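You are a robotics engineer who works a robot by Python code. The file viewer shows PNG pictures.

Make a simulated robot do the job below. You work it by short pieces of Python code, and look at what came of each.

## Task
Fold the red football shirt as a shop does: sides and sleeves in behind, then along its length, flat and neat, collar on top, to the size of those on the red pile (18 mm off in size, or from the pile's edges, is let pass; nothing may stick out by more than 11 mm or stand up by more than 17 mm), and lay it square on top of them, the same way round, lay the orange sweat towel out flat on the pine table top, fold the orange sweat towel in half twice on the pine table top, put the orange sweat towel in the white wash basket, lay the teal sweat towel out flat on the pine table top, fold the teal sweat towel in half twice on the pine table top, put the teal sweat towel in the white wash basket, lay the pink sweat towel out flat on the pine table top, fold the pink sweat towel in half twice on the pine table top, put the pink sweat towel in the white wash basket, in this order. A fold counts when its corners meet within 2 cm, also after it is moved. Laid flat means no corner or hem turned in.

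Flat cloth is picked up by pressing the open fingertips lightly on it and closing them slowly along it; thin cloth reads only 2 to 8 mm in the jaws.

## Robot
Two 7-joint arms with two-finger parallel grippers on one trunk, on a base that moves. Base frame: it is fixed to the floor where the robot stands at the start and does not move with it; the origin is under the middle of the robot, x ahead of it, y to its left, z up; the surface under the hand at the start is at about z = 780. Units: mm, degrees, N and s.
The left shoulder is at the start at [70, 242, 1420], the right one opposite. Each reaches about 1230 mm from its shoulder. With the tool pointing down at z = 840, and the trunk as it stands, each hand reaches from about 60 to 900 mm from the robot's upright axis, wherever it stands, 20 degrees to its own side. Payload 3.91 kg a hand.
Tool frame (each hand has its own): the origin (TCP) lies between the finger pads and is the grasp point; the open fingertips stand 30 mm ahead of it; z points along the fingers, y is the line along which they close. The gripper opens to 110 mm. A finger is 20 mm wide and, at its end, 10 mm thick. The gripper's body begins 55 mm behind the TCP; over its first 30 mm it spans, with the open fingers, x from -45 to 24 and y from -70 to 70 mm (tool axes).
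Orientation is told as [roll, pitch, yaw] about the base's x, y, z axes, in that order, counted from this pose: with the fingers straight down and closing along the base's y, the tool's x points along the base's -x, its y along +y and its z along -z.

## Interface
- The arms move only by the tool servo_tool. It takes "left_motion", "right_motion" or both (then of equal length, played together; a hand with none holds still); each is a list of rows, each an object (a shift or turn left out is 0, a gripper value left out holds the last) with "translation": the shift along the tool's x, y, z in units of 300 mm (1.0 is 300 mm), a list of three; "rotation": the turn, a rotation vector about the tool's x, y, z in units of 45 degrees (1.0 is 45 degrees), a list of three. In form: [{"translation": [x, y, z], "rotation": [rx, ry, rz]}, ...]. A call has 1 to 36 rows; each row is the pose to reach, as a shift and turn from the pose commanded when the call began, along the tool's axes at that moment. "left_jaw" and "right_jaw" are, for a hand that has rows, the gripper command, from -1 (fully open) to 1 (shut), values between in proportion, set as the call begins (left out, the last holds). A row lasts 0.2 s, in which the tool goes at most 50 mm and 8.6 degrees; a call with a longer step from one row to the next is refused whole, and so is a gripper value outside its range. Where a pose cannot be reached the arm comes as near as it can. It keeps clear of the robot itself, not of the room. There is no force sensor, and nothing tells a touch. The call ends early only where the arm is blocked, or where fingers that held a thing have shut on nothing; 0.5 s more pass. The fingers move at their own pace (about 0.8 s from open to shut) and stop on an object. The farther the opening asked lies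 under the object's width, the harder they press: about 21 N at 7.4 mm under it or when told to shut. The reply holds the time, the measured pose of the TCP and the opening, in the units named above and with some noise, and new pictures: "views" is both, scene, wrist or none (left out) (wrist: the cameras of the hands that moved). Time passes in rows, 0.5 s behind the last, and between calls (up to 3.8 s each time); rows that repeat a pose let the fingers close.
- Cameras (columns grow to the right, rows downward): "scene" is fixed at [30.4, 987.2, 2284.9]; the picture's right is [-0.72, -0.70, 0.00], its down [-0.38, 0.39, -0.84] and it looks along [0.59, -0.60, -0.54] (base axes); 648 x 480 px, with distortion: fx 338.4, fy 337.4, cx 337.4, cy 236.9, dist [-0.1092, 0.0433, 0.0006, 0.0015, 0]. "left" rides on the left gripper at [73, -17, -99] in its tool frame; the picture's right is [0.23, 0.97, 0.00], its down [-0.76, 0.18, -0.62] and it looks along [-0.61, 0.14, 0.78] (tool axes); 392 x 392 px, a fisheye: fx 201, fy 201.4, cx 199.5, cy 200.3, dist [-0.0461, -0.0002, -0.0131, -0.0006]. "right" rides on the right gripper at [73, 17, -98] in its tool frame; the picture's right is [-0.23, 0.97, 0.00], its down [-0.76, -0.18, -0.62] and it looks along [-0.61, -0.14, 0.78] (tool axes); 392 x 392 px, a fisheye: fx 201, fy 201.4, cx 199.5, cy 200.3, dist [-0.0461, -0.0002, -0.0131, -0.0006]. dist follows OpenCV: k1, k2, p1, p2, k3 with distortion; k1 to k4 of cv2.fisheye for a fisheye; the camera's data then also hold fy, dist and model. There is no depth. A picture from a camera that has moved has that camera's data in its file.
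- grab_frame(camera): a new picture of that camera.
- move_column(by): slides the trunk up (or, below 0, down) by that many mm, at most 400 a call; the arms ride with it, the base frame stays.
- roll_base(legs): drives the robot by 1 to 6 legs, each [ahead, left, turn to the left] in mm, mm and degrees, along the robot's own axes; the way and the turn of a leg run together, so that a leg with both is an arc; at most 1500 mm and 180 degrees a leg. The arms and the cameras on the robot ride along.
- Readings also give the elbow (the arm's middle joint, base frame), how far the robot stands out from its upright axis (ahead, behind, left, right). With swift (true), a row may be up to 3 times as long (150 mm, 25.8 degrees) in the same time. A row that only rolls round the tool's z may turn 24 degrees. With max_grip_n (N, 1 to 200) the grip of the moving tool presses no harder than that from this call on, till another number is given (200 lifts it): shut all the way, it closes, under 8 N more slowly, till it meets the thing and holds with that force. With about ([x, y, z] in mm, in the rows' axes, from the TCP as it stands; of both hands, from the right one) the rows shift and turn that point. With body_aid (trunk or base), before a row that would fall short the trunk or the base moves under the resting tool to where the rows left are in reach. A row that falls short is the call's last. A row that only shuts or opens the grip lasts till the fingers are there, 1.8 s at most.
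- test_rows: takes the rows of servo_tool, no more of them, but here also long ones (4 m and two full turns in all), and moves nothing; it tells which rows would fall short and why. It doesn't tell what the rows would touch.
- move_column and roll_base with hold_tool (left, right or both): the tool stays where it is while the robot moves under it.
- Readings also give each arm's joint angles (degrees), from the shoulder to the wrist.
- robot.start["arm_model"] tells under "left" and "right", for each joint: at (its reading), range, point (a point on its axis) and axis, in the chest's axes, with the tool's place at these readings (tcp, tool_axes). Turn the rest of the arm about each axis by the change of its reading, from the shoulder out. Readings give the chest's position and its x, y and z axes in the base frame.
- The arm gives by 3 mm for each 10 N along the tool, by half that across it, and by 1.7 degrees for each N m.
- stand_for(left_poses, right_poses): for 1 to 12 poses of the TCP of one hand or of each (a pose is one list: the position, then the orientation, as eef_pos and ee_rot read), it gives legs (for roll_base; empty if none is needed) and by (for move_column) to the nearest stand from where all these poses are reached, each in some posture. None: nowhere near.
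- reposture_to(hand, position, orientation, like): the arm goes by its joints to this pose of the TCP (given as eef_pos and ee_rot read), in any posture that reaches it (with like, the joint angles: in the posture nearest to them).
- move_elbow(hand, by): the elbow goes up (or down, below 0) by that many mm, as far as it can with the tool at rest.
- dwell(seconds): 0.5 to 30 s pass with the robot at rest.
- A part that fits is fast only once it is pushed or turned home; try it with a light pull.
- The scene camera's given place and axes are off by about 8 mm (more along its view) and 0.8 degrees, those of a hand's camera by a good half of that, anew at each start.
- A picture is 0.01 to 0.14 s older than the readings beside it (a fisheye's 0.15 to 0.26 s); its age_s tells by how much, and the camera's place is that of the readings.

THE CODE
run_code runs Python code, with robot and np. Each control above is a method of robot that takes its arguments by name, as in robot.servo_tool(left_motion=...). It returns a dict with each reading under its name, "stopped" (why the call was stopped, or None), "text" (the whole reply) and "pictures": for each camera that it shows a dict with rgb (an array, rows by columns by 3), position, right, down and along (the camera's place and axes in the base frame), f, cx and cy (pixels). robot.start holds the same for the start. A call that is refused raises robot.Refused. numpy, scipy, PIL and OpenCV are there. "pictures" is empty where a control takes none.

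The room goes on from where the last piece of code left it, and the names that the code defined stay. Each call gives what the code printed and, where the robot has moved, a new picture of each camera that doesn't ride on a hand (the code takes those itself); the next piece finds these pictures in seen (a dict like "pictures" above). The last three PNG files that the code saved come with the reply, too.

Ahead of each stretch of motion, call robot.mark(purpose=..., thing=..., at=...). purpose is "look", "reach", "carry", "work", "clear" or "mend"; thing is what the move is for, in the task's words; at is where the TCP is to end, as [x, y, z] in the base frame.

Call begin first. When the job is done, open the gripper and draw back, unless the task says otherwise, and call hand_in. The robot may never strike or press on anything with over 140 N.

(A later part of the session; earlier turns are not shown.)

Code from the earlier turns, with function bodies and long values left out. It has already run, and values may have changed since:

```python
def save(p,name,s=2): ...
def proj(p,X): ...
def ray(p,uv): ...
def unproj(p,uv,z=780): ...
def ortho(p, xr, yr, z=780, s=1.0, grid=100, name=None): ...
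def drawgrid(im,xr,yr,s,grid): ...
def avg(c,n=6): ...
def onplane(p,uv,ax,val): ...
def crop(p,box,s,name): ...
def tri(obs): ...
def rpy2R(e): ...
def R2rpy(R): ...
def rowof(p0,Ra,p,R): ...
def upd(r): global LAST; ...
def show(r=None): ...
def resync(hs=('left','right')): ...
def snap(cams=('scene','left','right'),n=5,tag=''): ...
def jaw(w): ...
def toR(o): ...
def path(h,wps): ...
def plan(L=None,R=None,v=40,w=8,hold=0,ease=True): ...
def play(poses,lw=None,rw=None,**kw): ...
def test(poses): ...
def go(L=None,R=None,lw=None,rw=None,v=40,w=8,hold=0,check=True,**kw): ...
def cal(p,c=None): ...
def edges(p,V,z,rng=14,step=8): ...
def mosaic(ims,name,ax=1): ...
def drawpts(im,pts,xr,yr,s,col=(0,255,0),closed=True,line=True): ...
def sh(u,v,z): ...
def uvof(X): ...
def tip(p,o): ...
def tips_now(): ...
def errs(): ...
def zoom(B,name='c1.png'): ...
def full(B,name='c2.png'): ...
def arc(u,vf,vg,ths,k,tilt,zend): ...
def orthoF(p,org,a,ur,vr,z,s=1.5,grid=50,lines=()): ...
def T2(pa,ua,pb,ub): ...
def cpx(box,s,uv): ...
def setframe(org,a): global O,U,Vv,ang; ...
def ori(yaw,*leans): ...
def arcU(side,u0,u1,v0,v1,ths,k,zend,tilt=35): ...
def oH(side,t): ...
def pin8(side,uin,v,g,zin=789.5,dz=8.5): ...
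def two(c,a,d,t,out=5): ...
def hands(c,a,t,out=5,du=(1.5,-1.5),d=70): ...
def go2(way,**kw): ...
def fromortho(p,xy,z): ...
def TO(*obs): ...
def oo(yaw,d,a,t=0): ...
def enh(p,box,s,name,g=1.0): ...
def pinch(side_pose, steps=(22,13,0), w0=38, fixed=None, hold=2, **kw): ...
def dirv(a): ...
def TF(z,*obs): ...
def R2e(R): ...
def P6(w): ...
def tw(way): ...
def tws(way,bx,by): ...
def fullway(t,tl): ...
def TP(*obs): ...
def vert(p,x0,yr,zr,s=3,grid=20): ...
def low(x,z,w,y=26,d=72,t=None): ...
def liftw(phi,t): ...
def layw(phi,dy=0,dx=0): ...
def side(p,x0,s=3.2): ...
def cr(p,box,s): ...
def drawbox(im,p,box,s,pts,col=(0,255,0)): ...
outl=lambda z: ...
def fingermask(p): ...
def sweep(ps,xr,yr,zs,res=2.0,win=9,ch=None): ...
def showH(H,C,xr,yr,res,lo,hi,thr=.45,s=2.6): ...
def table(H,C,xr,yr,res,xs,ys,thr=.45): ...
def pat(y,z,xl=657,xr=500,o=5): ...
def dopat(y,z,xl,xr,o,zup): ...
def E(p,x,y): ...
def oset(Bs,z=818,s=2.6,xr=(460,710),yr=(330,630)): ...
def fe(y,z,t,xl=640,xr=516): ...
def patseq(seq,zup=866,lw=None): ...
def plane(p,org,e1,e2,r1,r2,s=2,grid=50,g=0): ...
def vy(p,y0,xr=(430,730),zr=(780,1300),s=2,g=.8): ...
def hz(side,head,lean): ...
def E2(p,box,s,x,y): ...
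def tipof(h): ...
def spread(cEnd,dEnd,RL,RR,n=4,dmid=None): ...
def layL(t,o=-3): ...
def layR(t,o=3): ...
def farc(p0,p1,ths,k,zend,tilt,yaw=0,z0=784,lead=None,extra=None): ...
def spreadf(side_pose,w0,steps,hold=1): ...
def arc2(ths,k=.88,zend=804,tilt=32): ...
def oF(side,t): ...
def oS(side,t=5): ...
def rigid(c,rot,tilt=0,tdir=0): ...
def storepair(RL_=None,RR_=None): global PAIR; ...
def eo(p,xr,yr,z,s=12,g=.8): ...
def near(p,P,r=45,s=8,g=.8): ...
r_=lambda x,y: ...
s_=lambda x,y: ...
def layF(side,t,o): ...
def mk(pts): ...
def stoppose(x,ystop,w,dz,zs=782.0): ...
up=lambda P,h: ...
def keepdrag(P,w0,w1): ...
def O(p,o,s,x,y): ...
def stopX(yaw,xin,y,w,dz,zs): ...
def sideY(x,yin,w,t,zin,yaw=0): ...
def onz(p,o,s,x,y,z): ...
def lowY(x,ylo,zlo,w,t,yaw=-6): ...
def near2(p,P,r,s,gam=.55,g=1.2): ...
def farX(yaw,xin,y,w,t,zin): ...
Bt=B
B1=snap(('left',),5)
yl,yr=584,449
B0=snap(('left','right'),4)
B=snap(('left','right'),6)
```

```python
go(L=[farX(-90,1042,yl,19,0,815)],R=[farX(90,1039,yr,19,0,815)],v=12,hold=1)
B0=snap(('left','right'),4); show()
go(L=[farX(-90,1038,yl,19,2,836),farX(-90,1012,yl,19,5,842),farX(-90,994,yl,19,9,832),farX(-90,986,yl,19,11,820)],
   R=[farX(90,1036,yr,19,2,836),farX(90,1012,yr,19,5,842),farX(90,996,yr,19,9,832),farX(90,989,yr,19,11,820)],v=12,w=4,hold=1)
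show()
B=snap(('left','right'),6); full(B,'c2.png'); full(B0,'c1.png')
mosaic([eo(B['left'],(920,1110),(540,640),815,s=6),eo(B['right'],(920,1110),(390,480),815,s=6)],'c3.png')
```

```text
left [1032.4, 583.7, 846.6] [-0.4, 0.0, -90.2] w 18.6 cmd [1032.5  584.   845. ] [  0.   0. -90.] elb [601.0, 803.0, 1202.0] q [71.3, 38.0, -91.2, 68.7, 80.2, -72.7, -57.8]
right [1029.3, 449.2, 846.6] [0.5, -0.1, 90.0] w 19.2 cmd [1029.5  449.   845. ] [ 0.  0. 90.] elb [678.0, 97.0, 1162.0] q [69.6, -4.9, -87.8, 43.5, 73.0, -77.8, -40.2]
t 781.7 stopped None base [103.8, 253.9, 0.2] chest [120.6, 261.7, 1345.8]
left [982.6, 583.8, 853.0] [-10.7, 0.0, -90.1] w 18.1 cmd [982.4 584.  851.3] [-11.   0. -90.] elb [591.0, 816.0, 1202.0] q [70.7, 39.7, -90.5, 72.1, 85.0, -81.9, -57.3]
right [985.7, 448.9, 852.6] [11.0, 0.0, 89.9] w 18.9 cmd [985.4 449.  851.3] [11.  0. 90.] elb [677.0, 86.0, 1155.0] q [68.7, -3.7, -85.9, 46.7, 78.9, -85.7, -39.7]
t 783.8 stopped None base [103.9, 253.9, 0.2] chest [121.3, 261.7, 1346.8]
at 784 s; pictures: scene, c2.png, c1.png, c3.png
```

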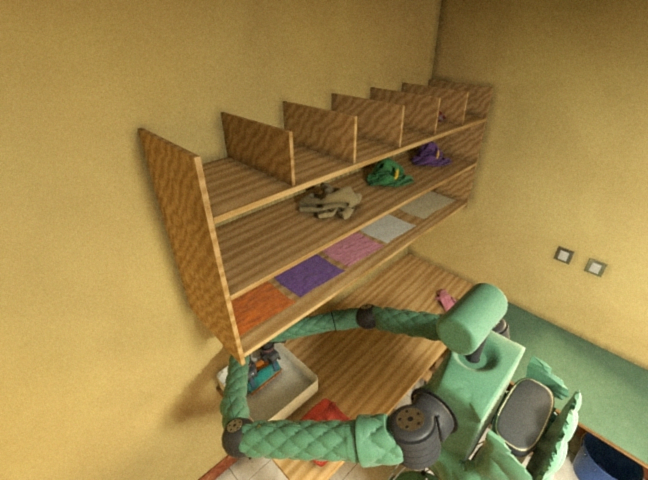

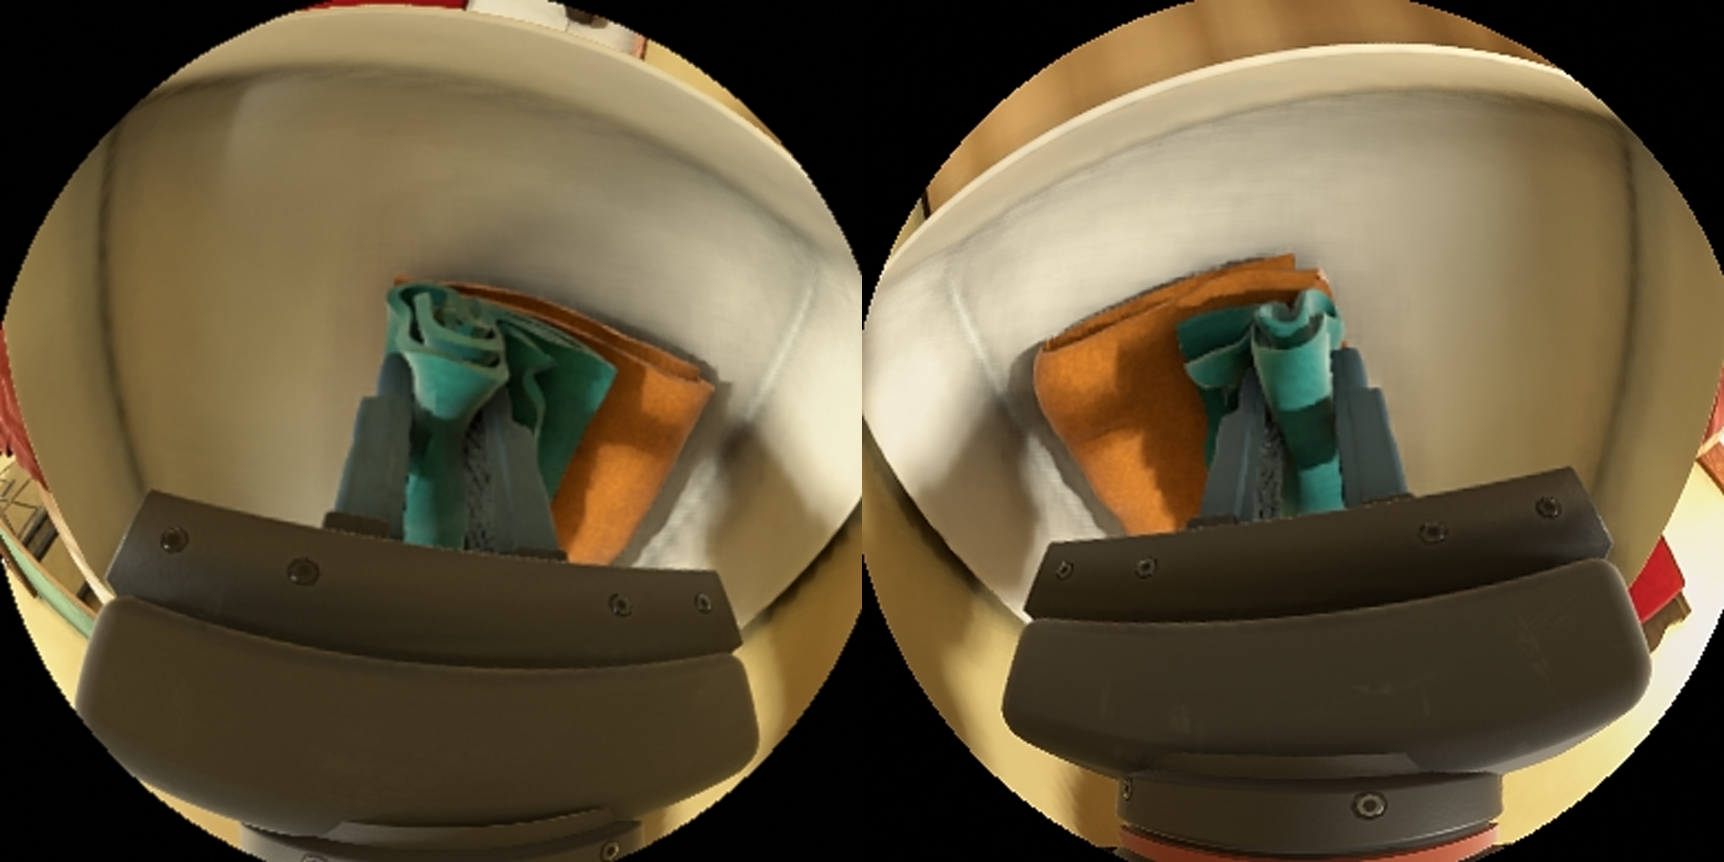

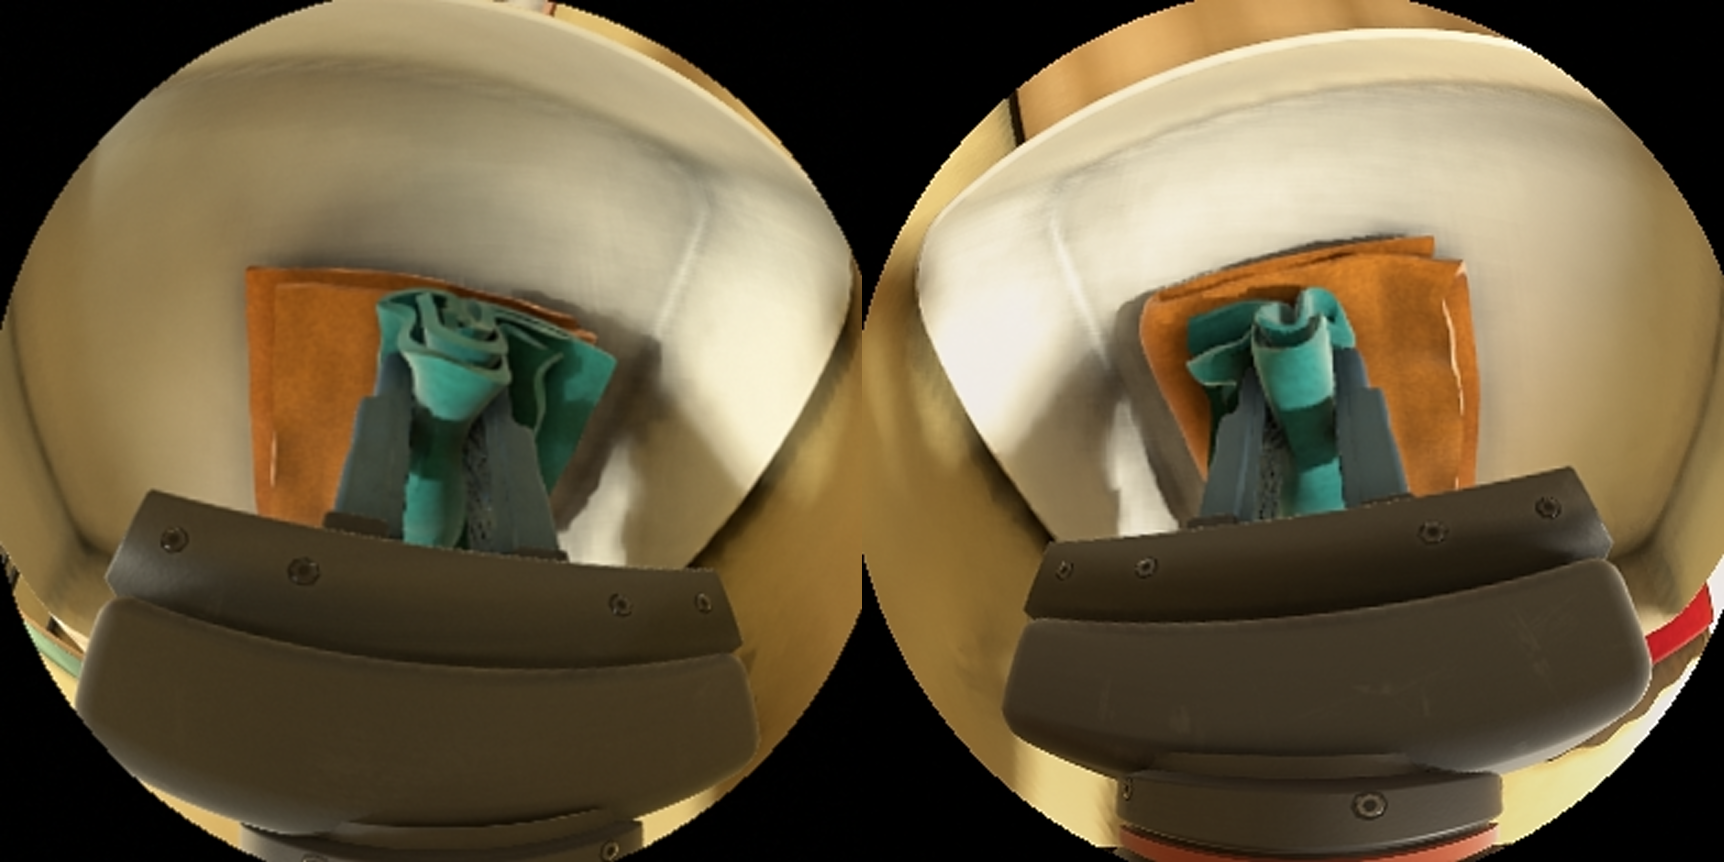

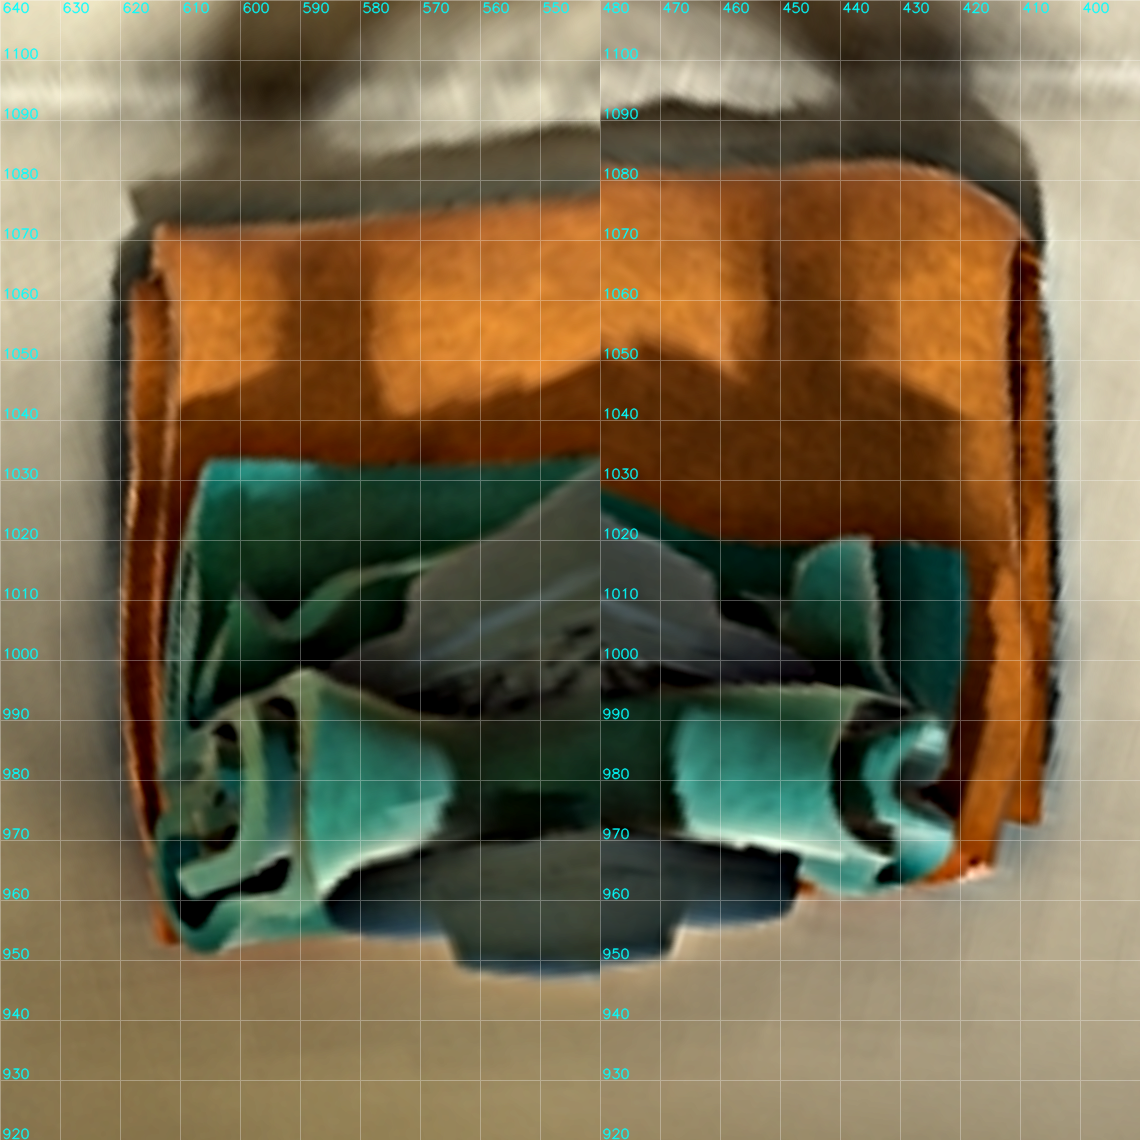

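```python
go(L=[farX(-90,981,yl,19,13,825),farX(-90,976,yl,19,14,819)],R=[farX(90,985,yr,19,13,825),farX(90,981,yr,19,14,819)],v=8)
for wv,t in [(40,14),(80,13)]:
    go(L=[farX(-90,976,yl,wv,t,819)],R=[farX(90,981,yr,wv,t,819)],lw=wv,rw=wv,hold=2,check=False)
B0=snap(('left','right'),4)
robot.mark(purpose='clear',thing='teal sweat towel in the white wash basket',at=[965,600,893])
go(L=[farX(-90,976,yl,80,9,850),tip((960,582,866),ori(-90,(90,38)))],R=[farX(90,981,yr,80,9,850),tip((955,446,868),ori(90,(-90,30)))],v=16,w=8)
show()
B=snap(('left','right'),10); full(B,'c2.png'); full(B0,'c1.png')
mosaic([plane(B['left'],[0,610,0],[1,0,0],[0,0,1],(870,1050),(780,860),8,grid=10,g=.8),plane(B['right'],[0,424,0],[1,0,0],[0,0,1],(870,1050),(780,860),8,grid=10,g=.8)],'c3.png',0)
```

```text
left [960.0, 600.8, 890.9] [0.0, -38.1, -89.9] w 80.2 cmd [960.  600.5 889.6] [ -0. -38. -90.] elb [497.0, 897.0, 1168.0] q [59.2, 51.0, -74.2, 78.0, 110.7, -63.9, -76.8]
right [954.8, 430.3, 895.6] [0.0, -29.9, 90.0] w 79.9 cmd [955. 431. 894.] [  0. -30.  90.] elb [651.0, -73.0, 1102.0] q [61.8, 13.1, -76.5, 73.9, 78.8, -63.0, -36.6]
t 788.6 stopped None base [103.8, 253.9, 0.2] chest [120.3, 261.2, 1346.6]
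at 789 s; pictures: scene, c2.png, c1.png, c3.png
```

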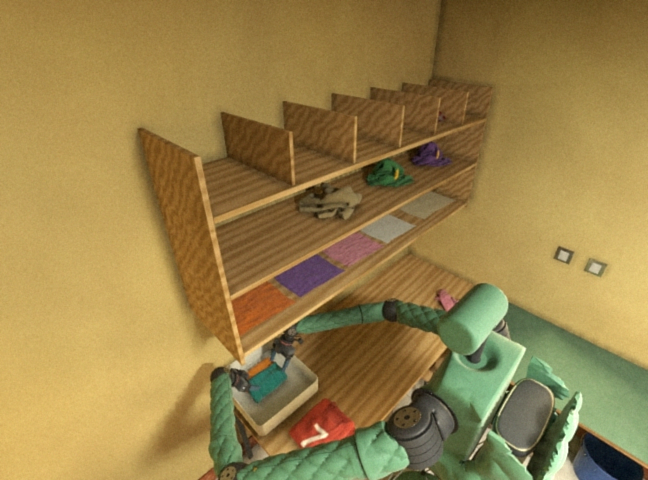

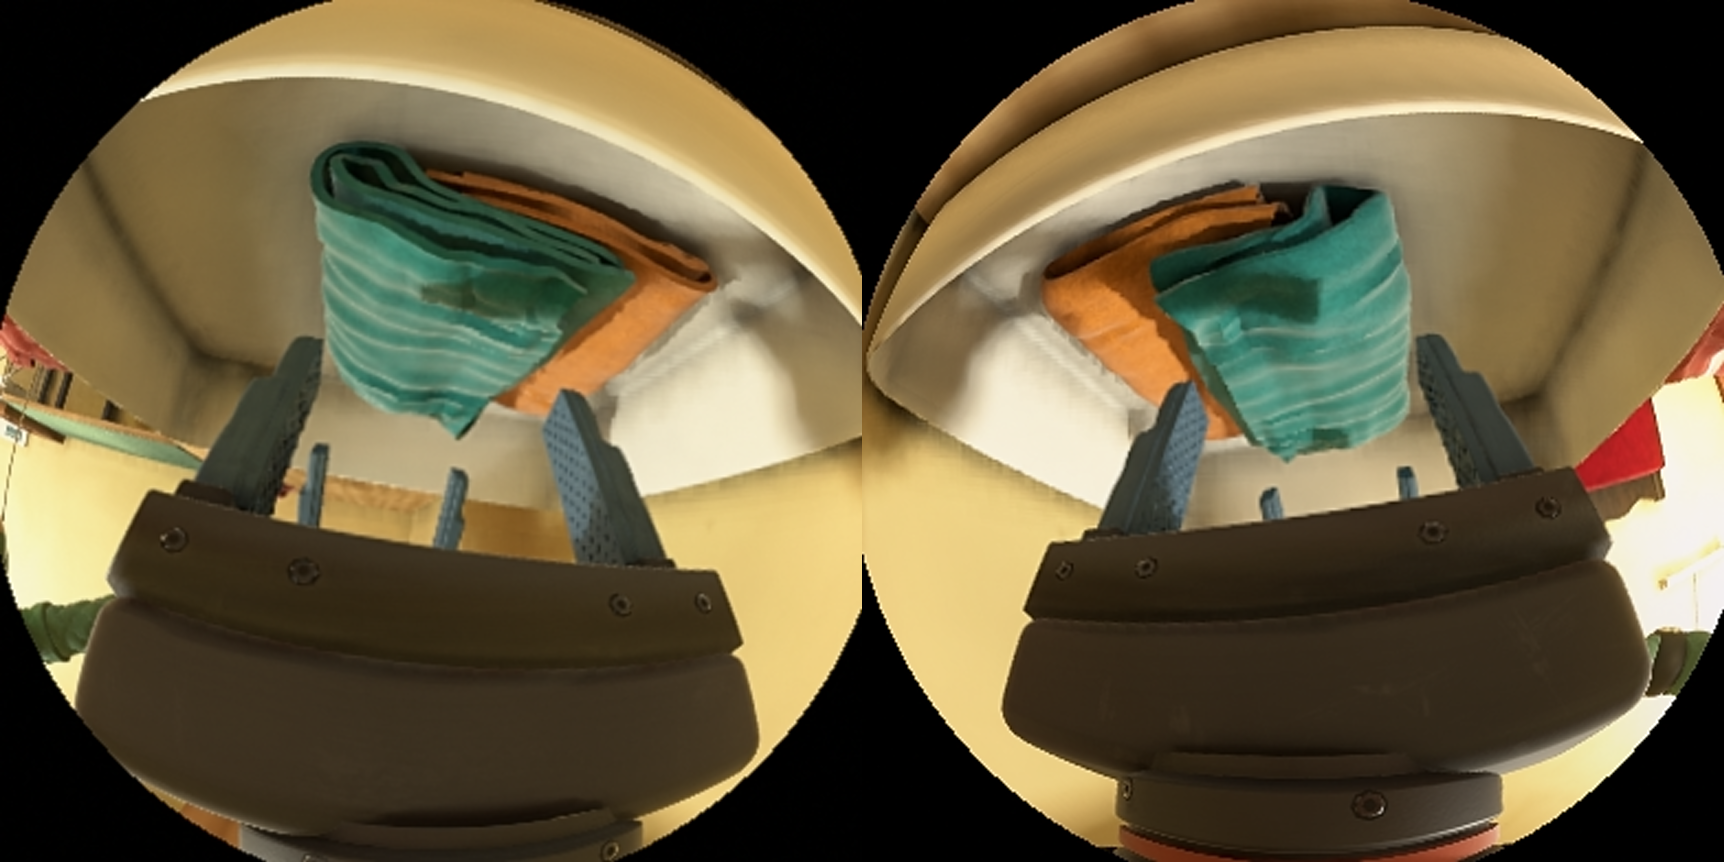

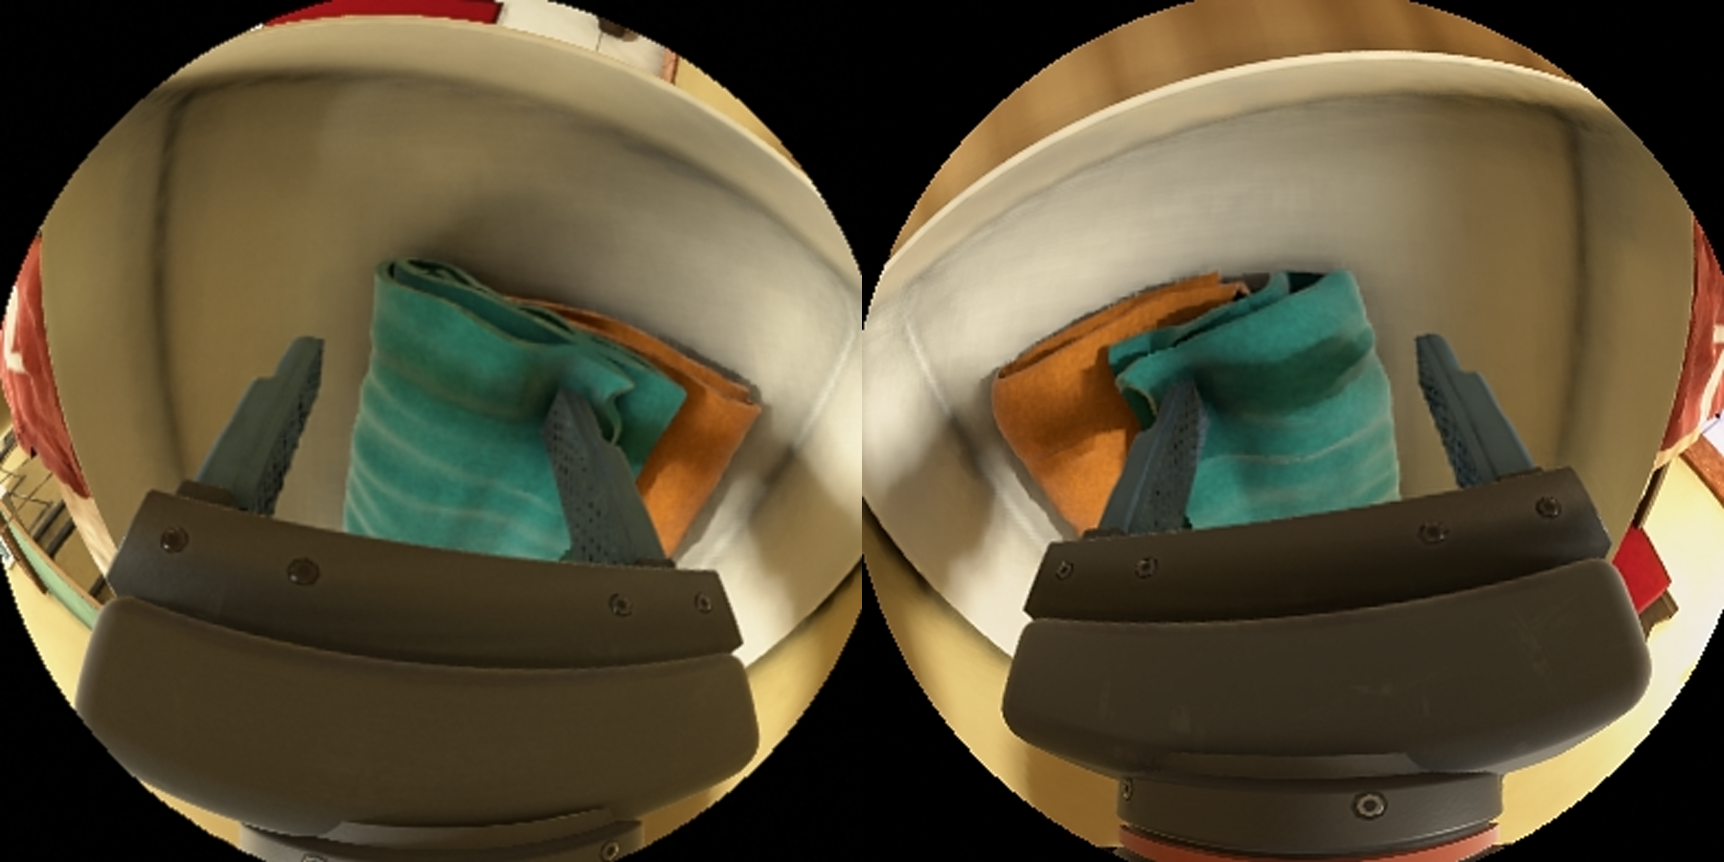

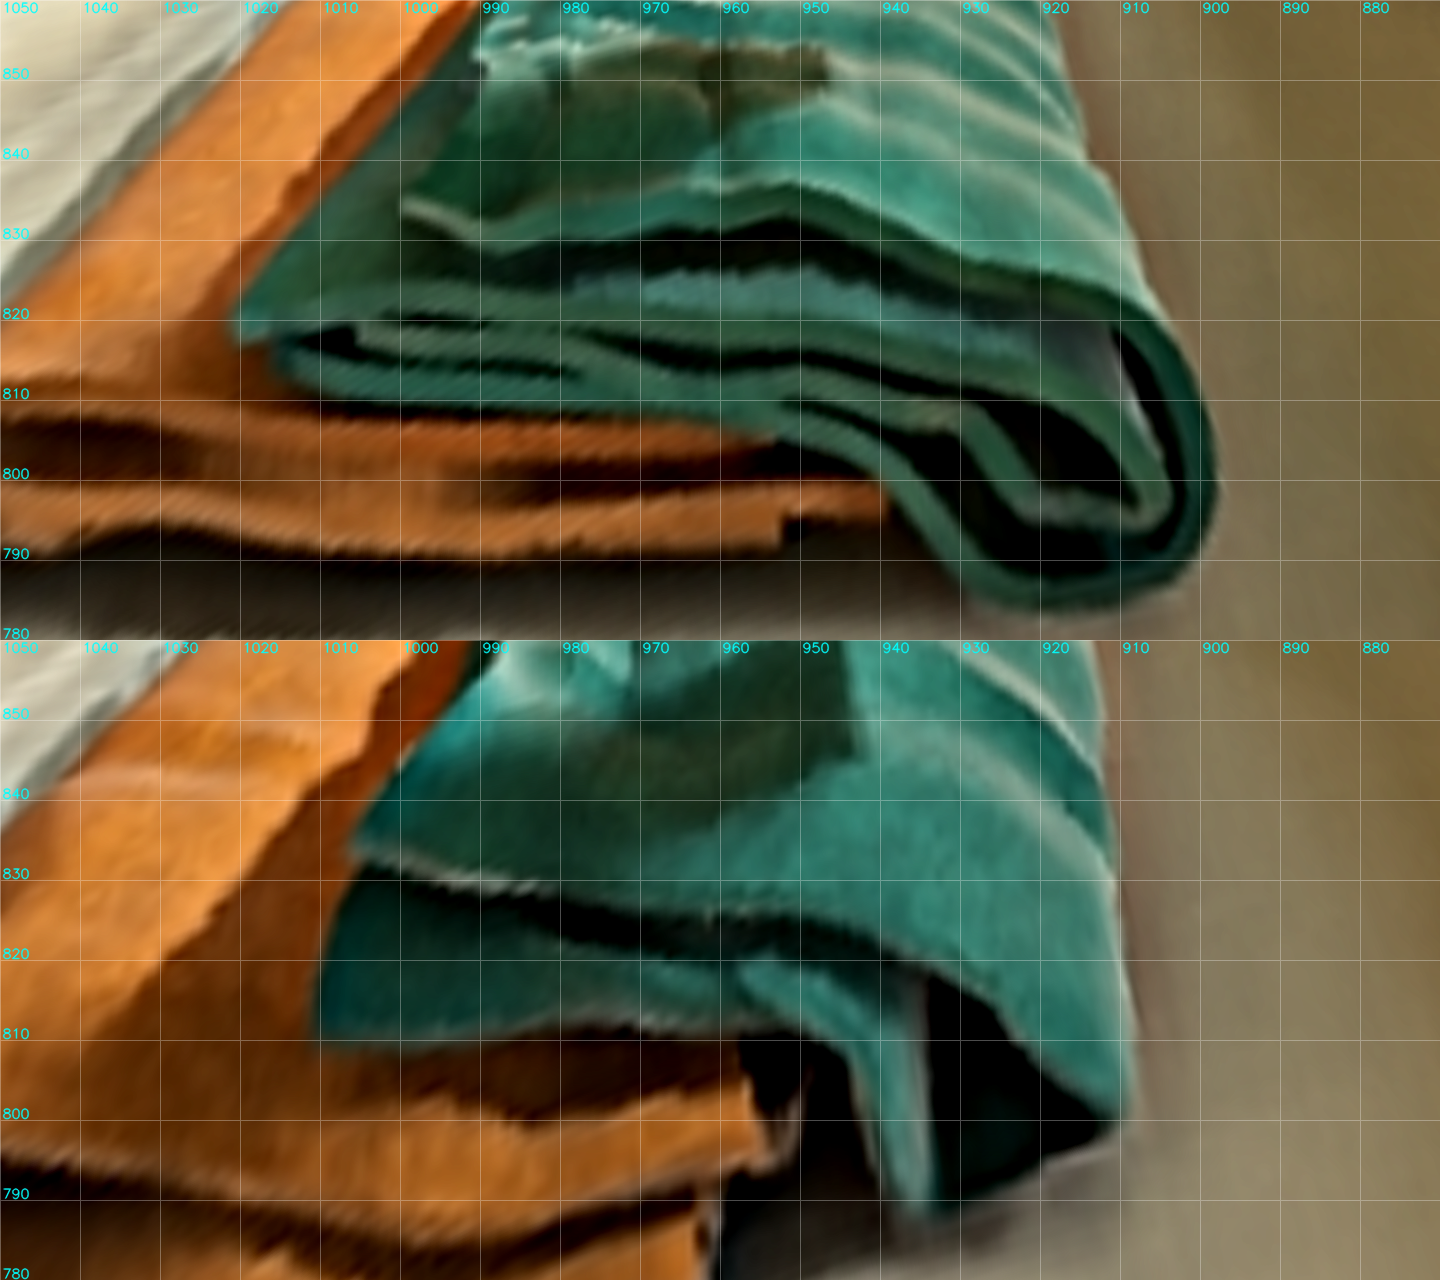

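```python
Bs=B
robot.mark(purpose='mend',thing='teal sweat towel, top corner',at=[985,592,885])
go(L=[tip((985,590,858),ori(-90))],R=[tip((975,455,866),ori(90))],lw=44,rw=44,v=18,w=8)
show()
B=snap(('left','right'),12); full(B,'c2.png')
a,oa=near(Bs['left'],(1008,605,822),r=26,s=15); b,ob=near(B['left'],(1008,605,822),r=26,s=15); mosaic([a,b],'c1.png'); print(oa,ob)
mosaic([eo(B['left'],(885,1085),(520,640),822,s=6),eo(B['right'],(885,1085),(390,500),822,s=6)],'c3.png')
```

```text
left [985.0, 589.6, 888.9] [0.1, -0.1, -90.0] w 44.3 cmd [985. 590. 888.] [  0.   0. -90.] elb [569.0, 852.0, 1225.1] q [72.8, 44.5, -91.1, 80.7, 79.2, -74.6, -52.1]
right [974.9, 454.8, 897.2] [0.2, -0.1, 90.1] w 44.0 cmd [975. 455. 896.] [ 0.  0. 90.] elb [689.0, 39.0, 1175.0] q [71.3, 1.3, -87.9, 61.0, 72.5, -82.0, -29.6]
t 790.2 stopped None base [103.8, 253.9, 0.2] chest [121.4, 261.5, 1346.7]
(245, 99) (203, 117)
at 790 s; pictures: scene, c2.png, c1.png, c3.png
```

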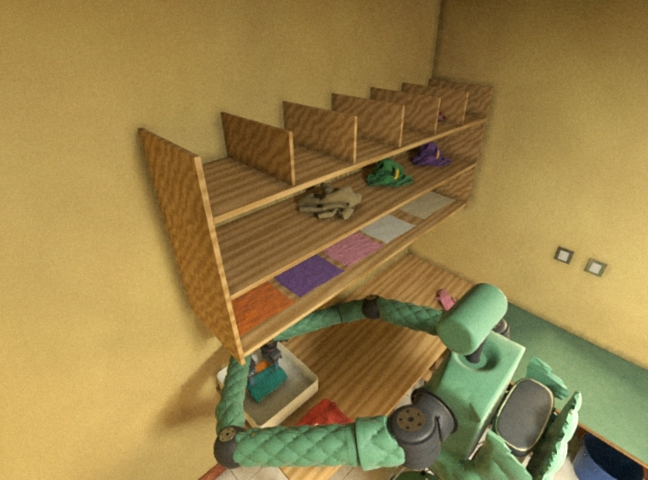

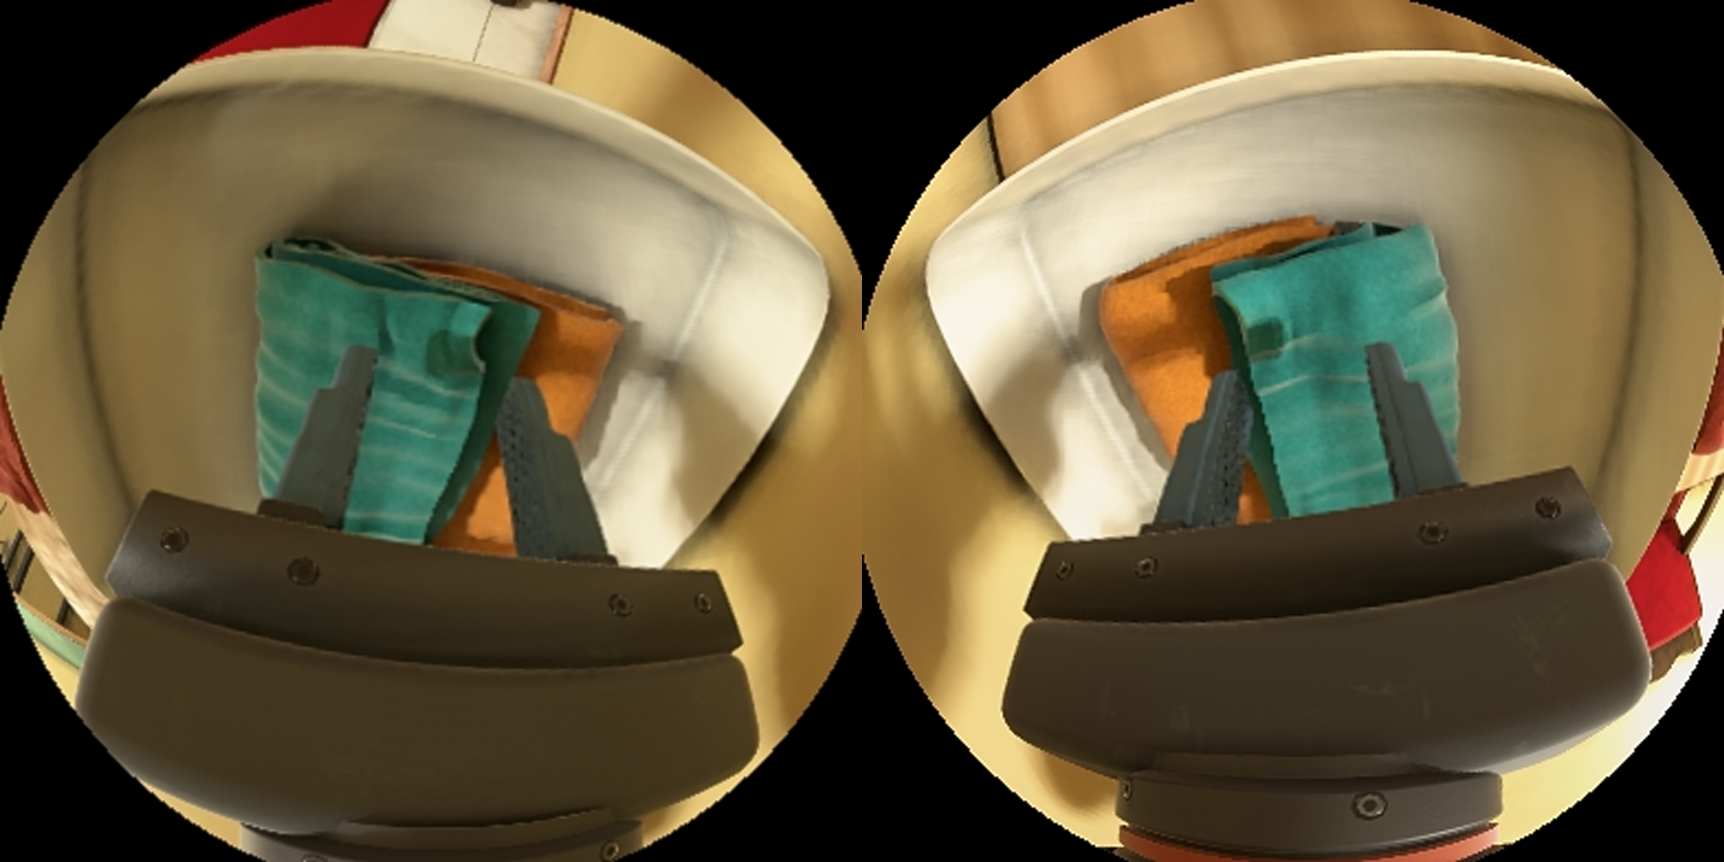

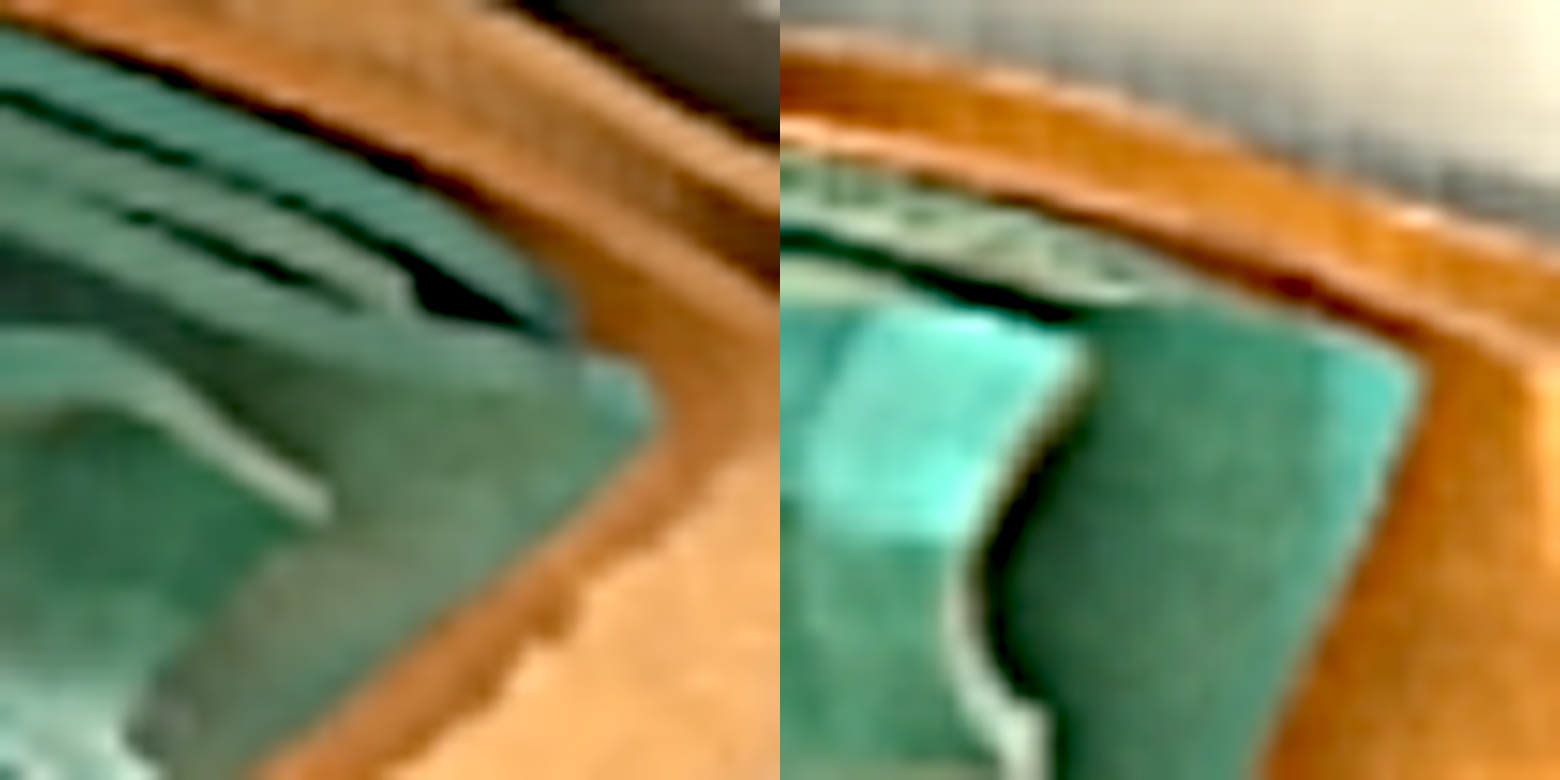

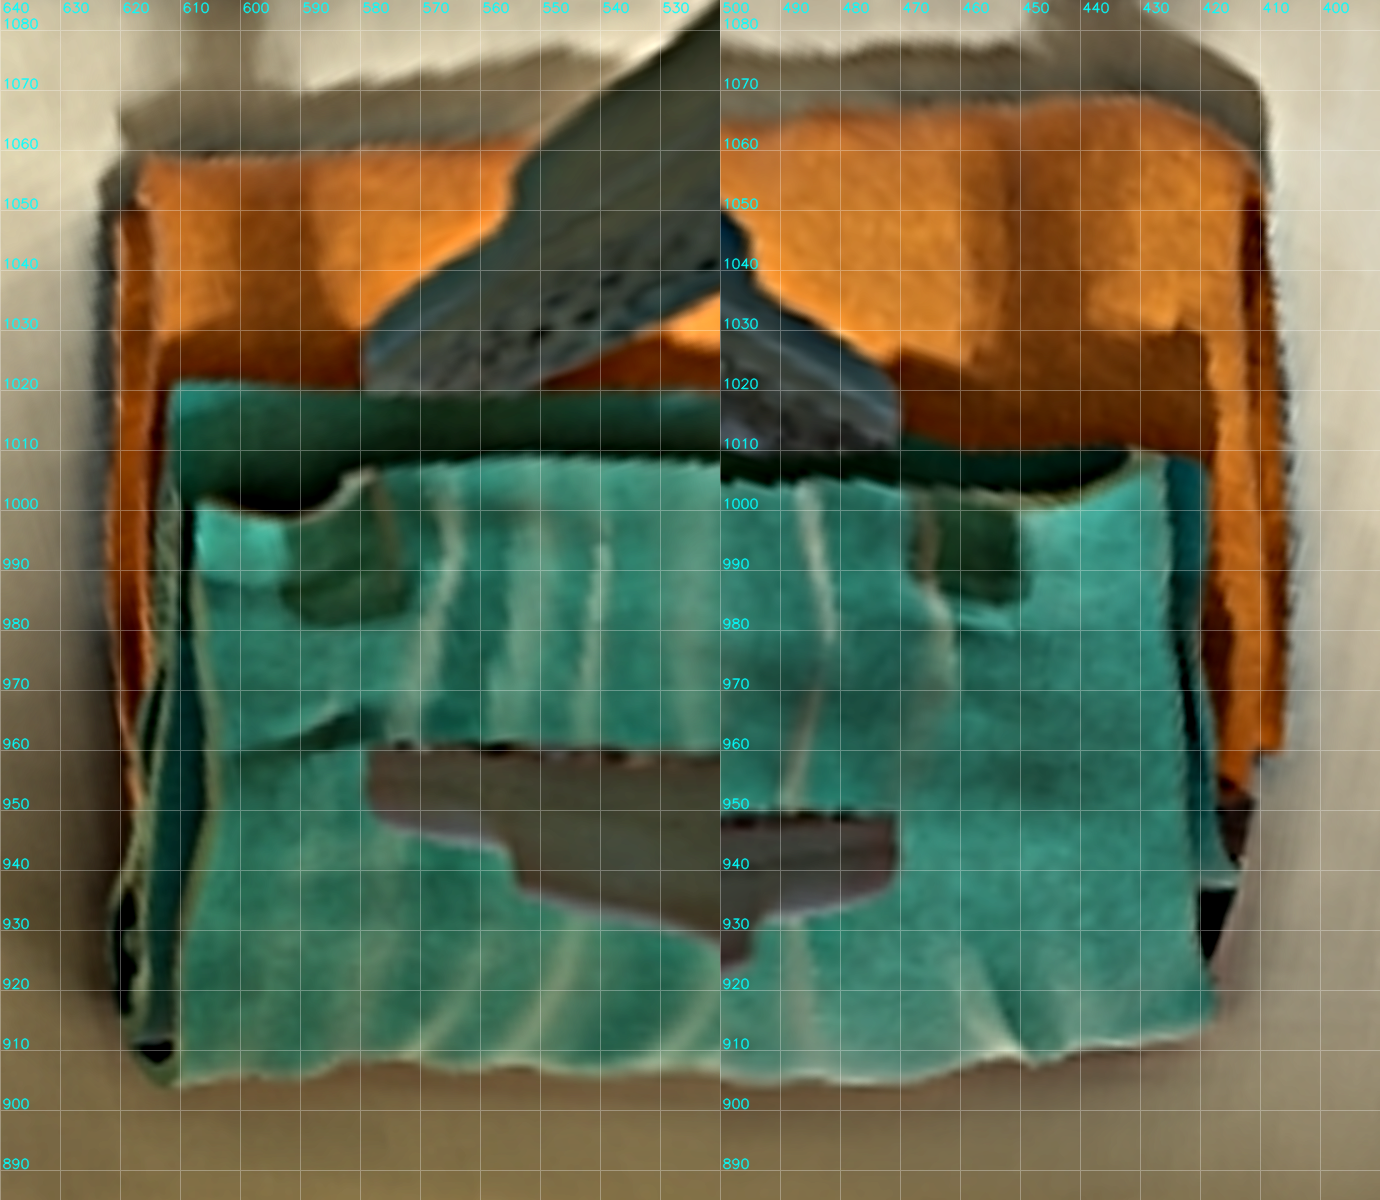

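```python
robot.mark(purpose='mend',thing='teal sweat towel, top corner',at=[1006,597,853])
go(L=[farX(-90,996,597,12,0,850),farX(-90,996,597,12,0,844),farX(-90,997,597,12,0,823)],R=[tip((1030,466,850),ori(90)),tip((1040,468,822),ori(90)),tip((1040,468,800),ori(90))],lw=12,rw=14,v=14,hold=1)
B0=snap(('left',),5)
go(L=[farX(-90,1012,597,12,0,823)],v=4,hold=1)
B1=snap(('left',),5)
go(L=[farX(-90,1012,597,12,13,816)],v=4,w=4,hold=2)
go(L=[farX(-90,1011,596,12,8,838),tip((990,590,858),ori(-90))],R=[tip((1040,468,825),ori(90)),tip((1000,458,866),ori(90))],v=16)
show()
B2=snap(('left','right'),10); full(B2,'c2.png')
mosaic([eo(b['left'],(950,1070),(560,630),822,s=7) for b in (B,B0,B1,B2)],'c3.png')
```

```text
left [989.9, 589.8, 888.7] [-0.2, 0.0, -90.2] w 12.2 cmd [990. 590. 888.] [  0.   0. -90.] elb [573.0, 847.0, 1225.0] q [73.0, 43.9, -91.2, 79.7, 79.6, -74.8, -52.8]
right [1000.0, 457.5, 897.1] [0.1, -0.1, 90.1] w 14.0 cmd [1000.  458.  896.] [ 0.  0. 90.] elb [688.0, 60.0, 1178.0] q [71.5, -0.9, -87.1, 55.3, 72.6, -81.5, -33.2]
t 798.5 stopped None base [103.8, 253.9, 0.2] chest [121.2, 261.9, 1346.6]
at 799 s; pictures: scene, c2.png, c3.png
```

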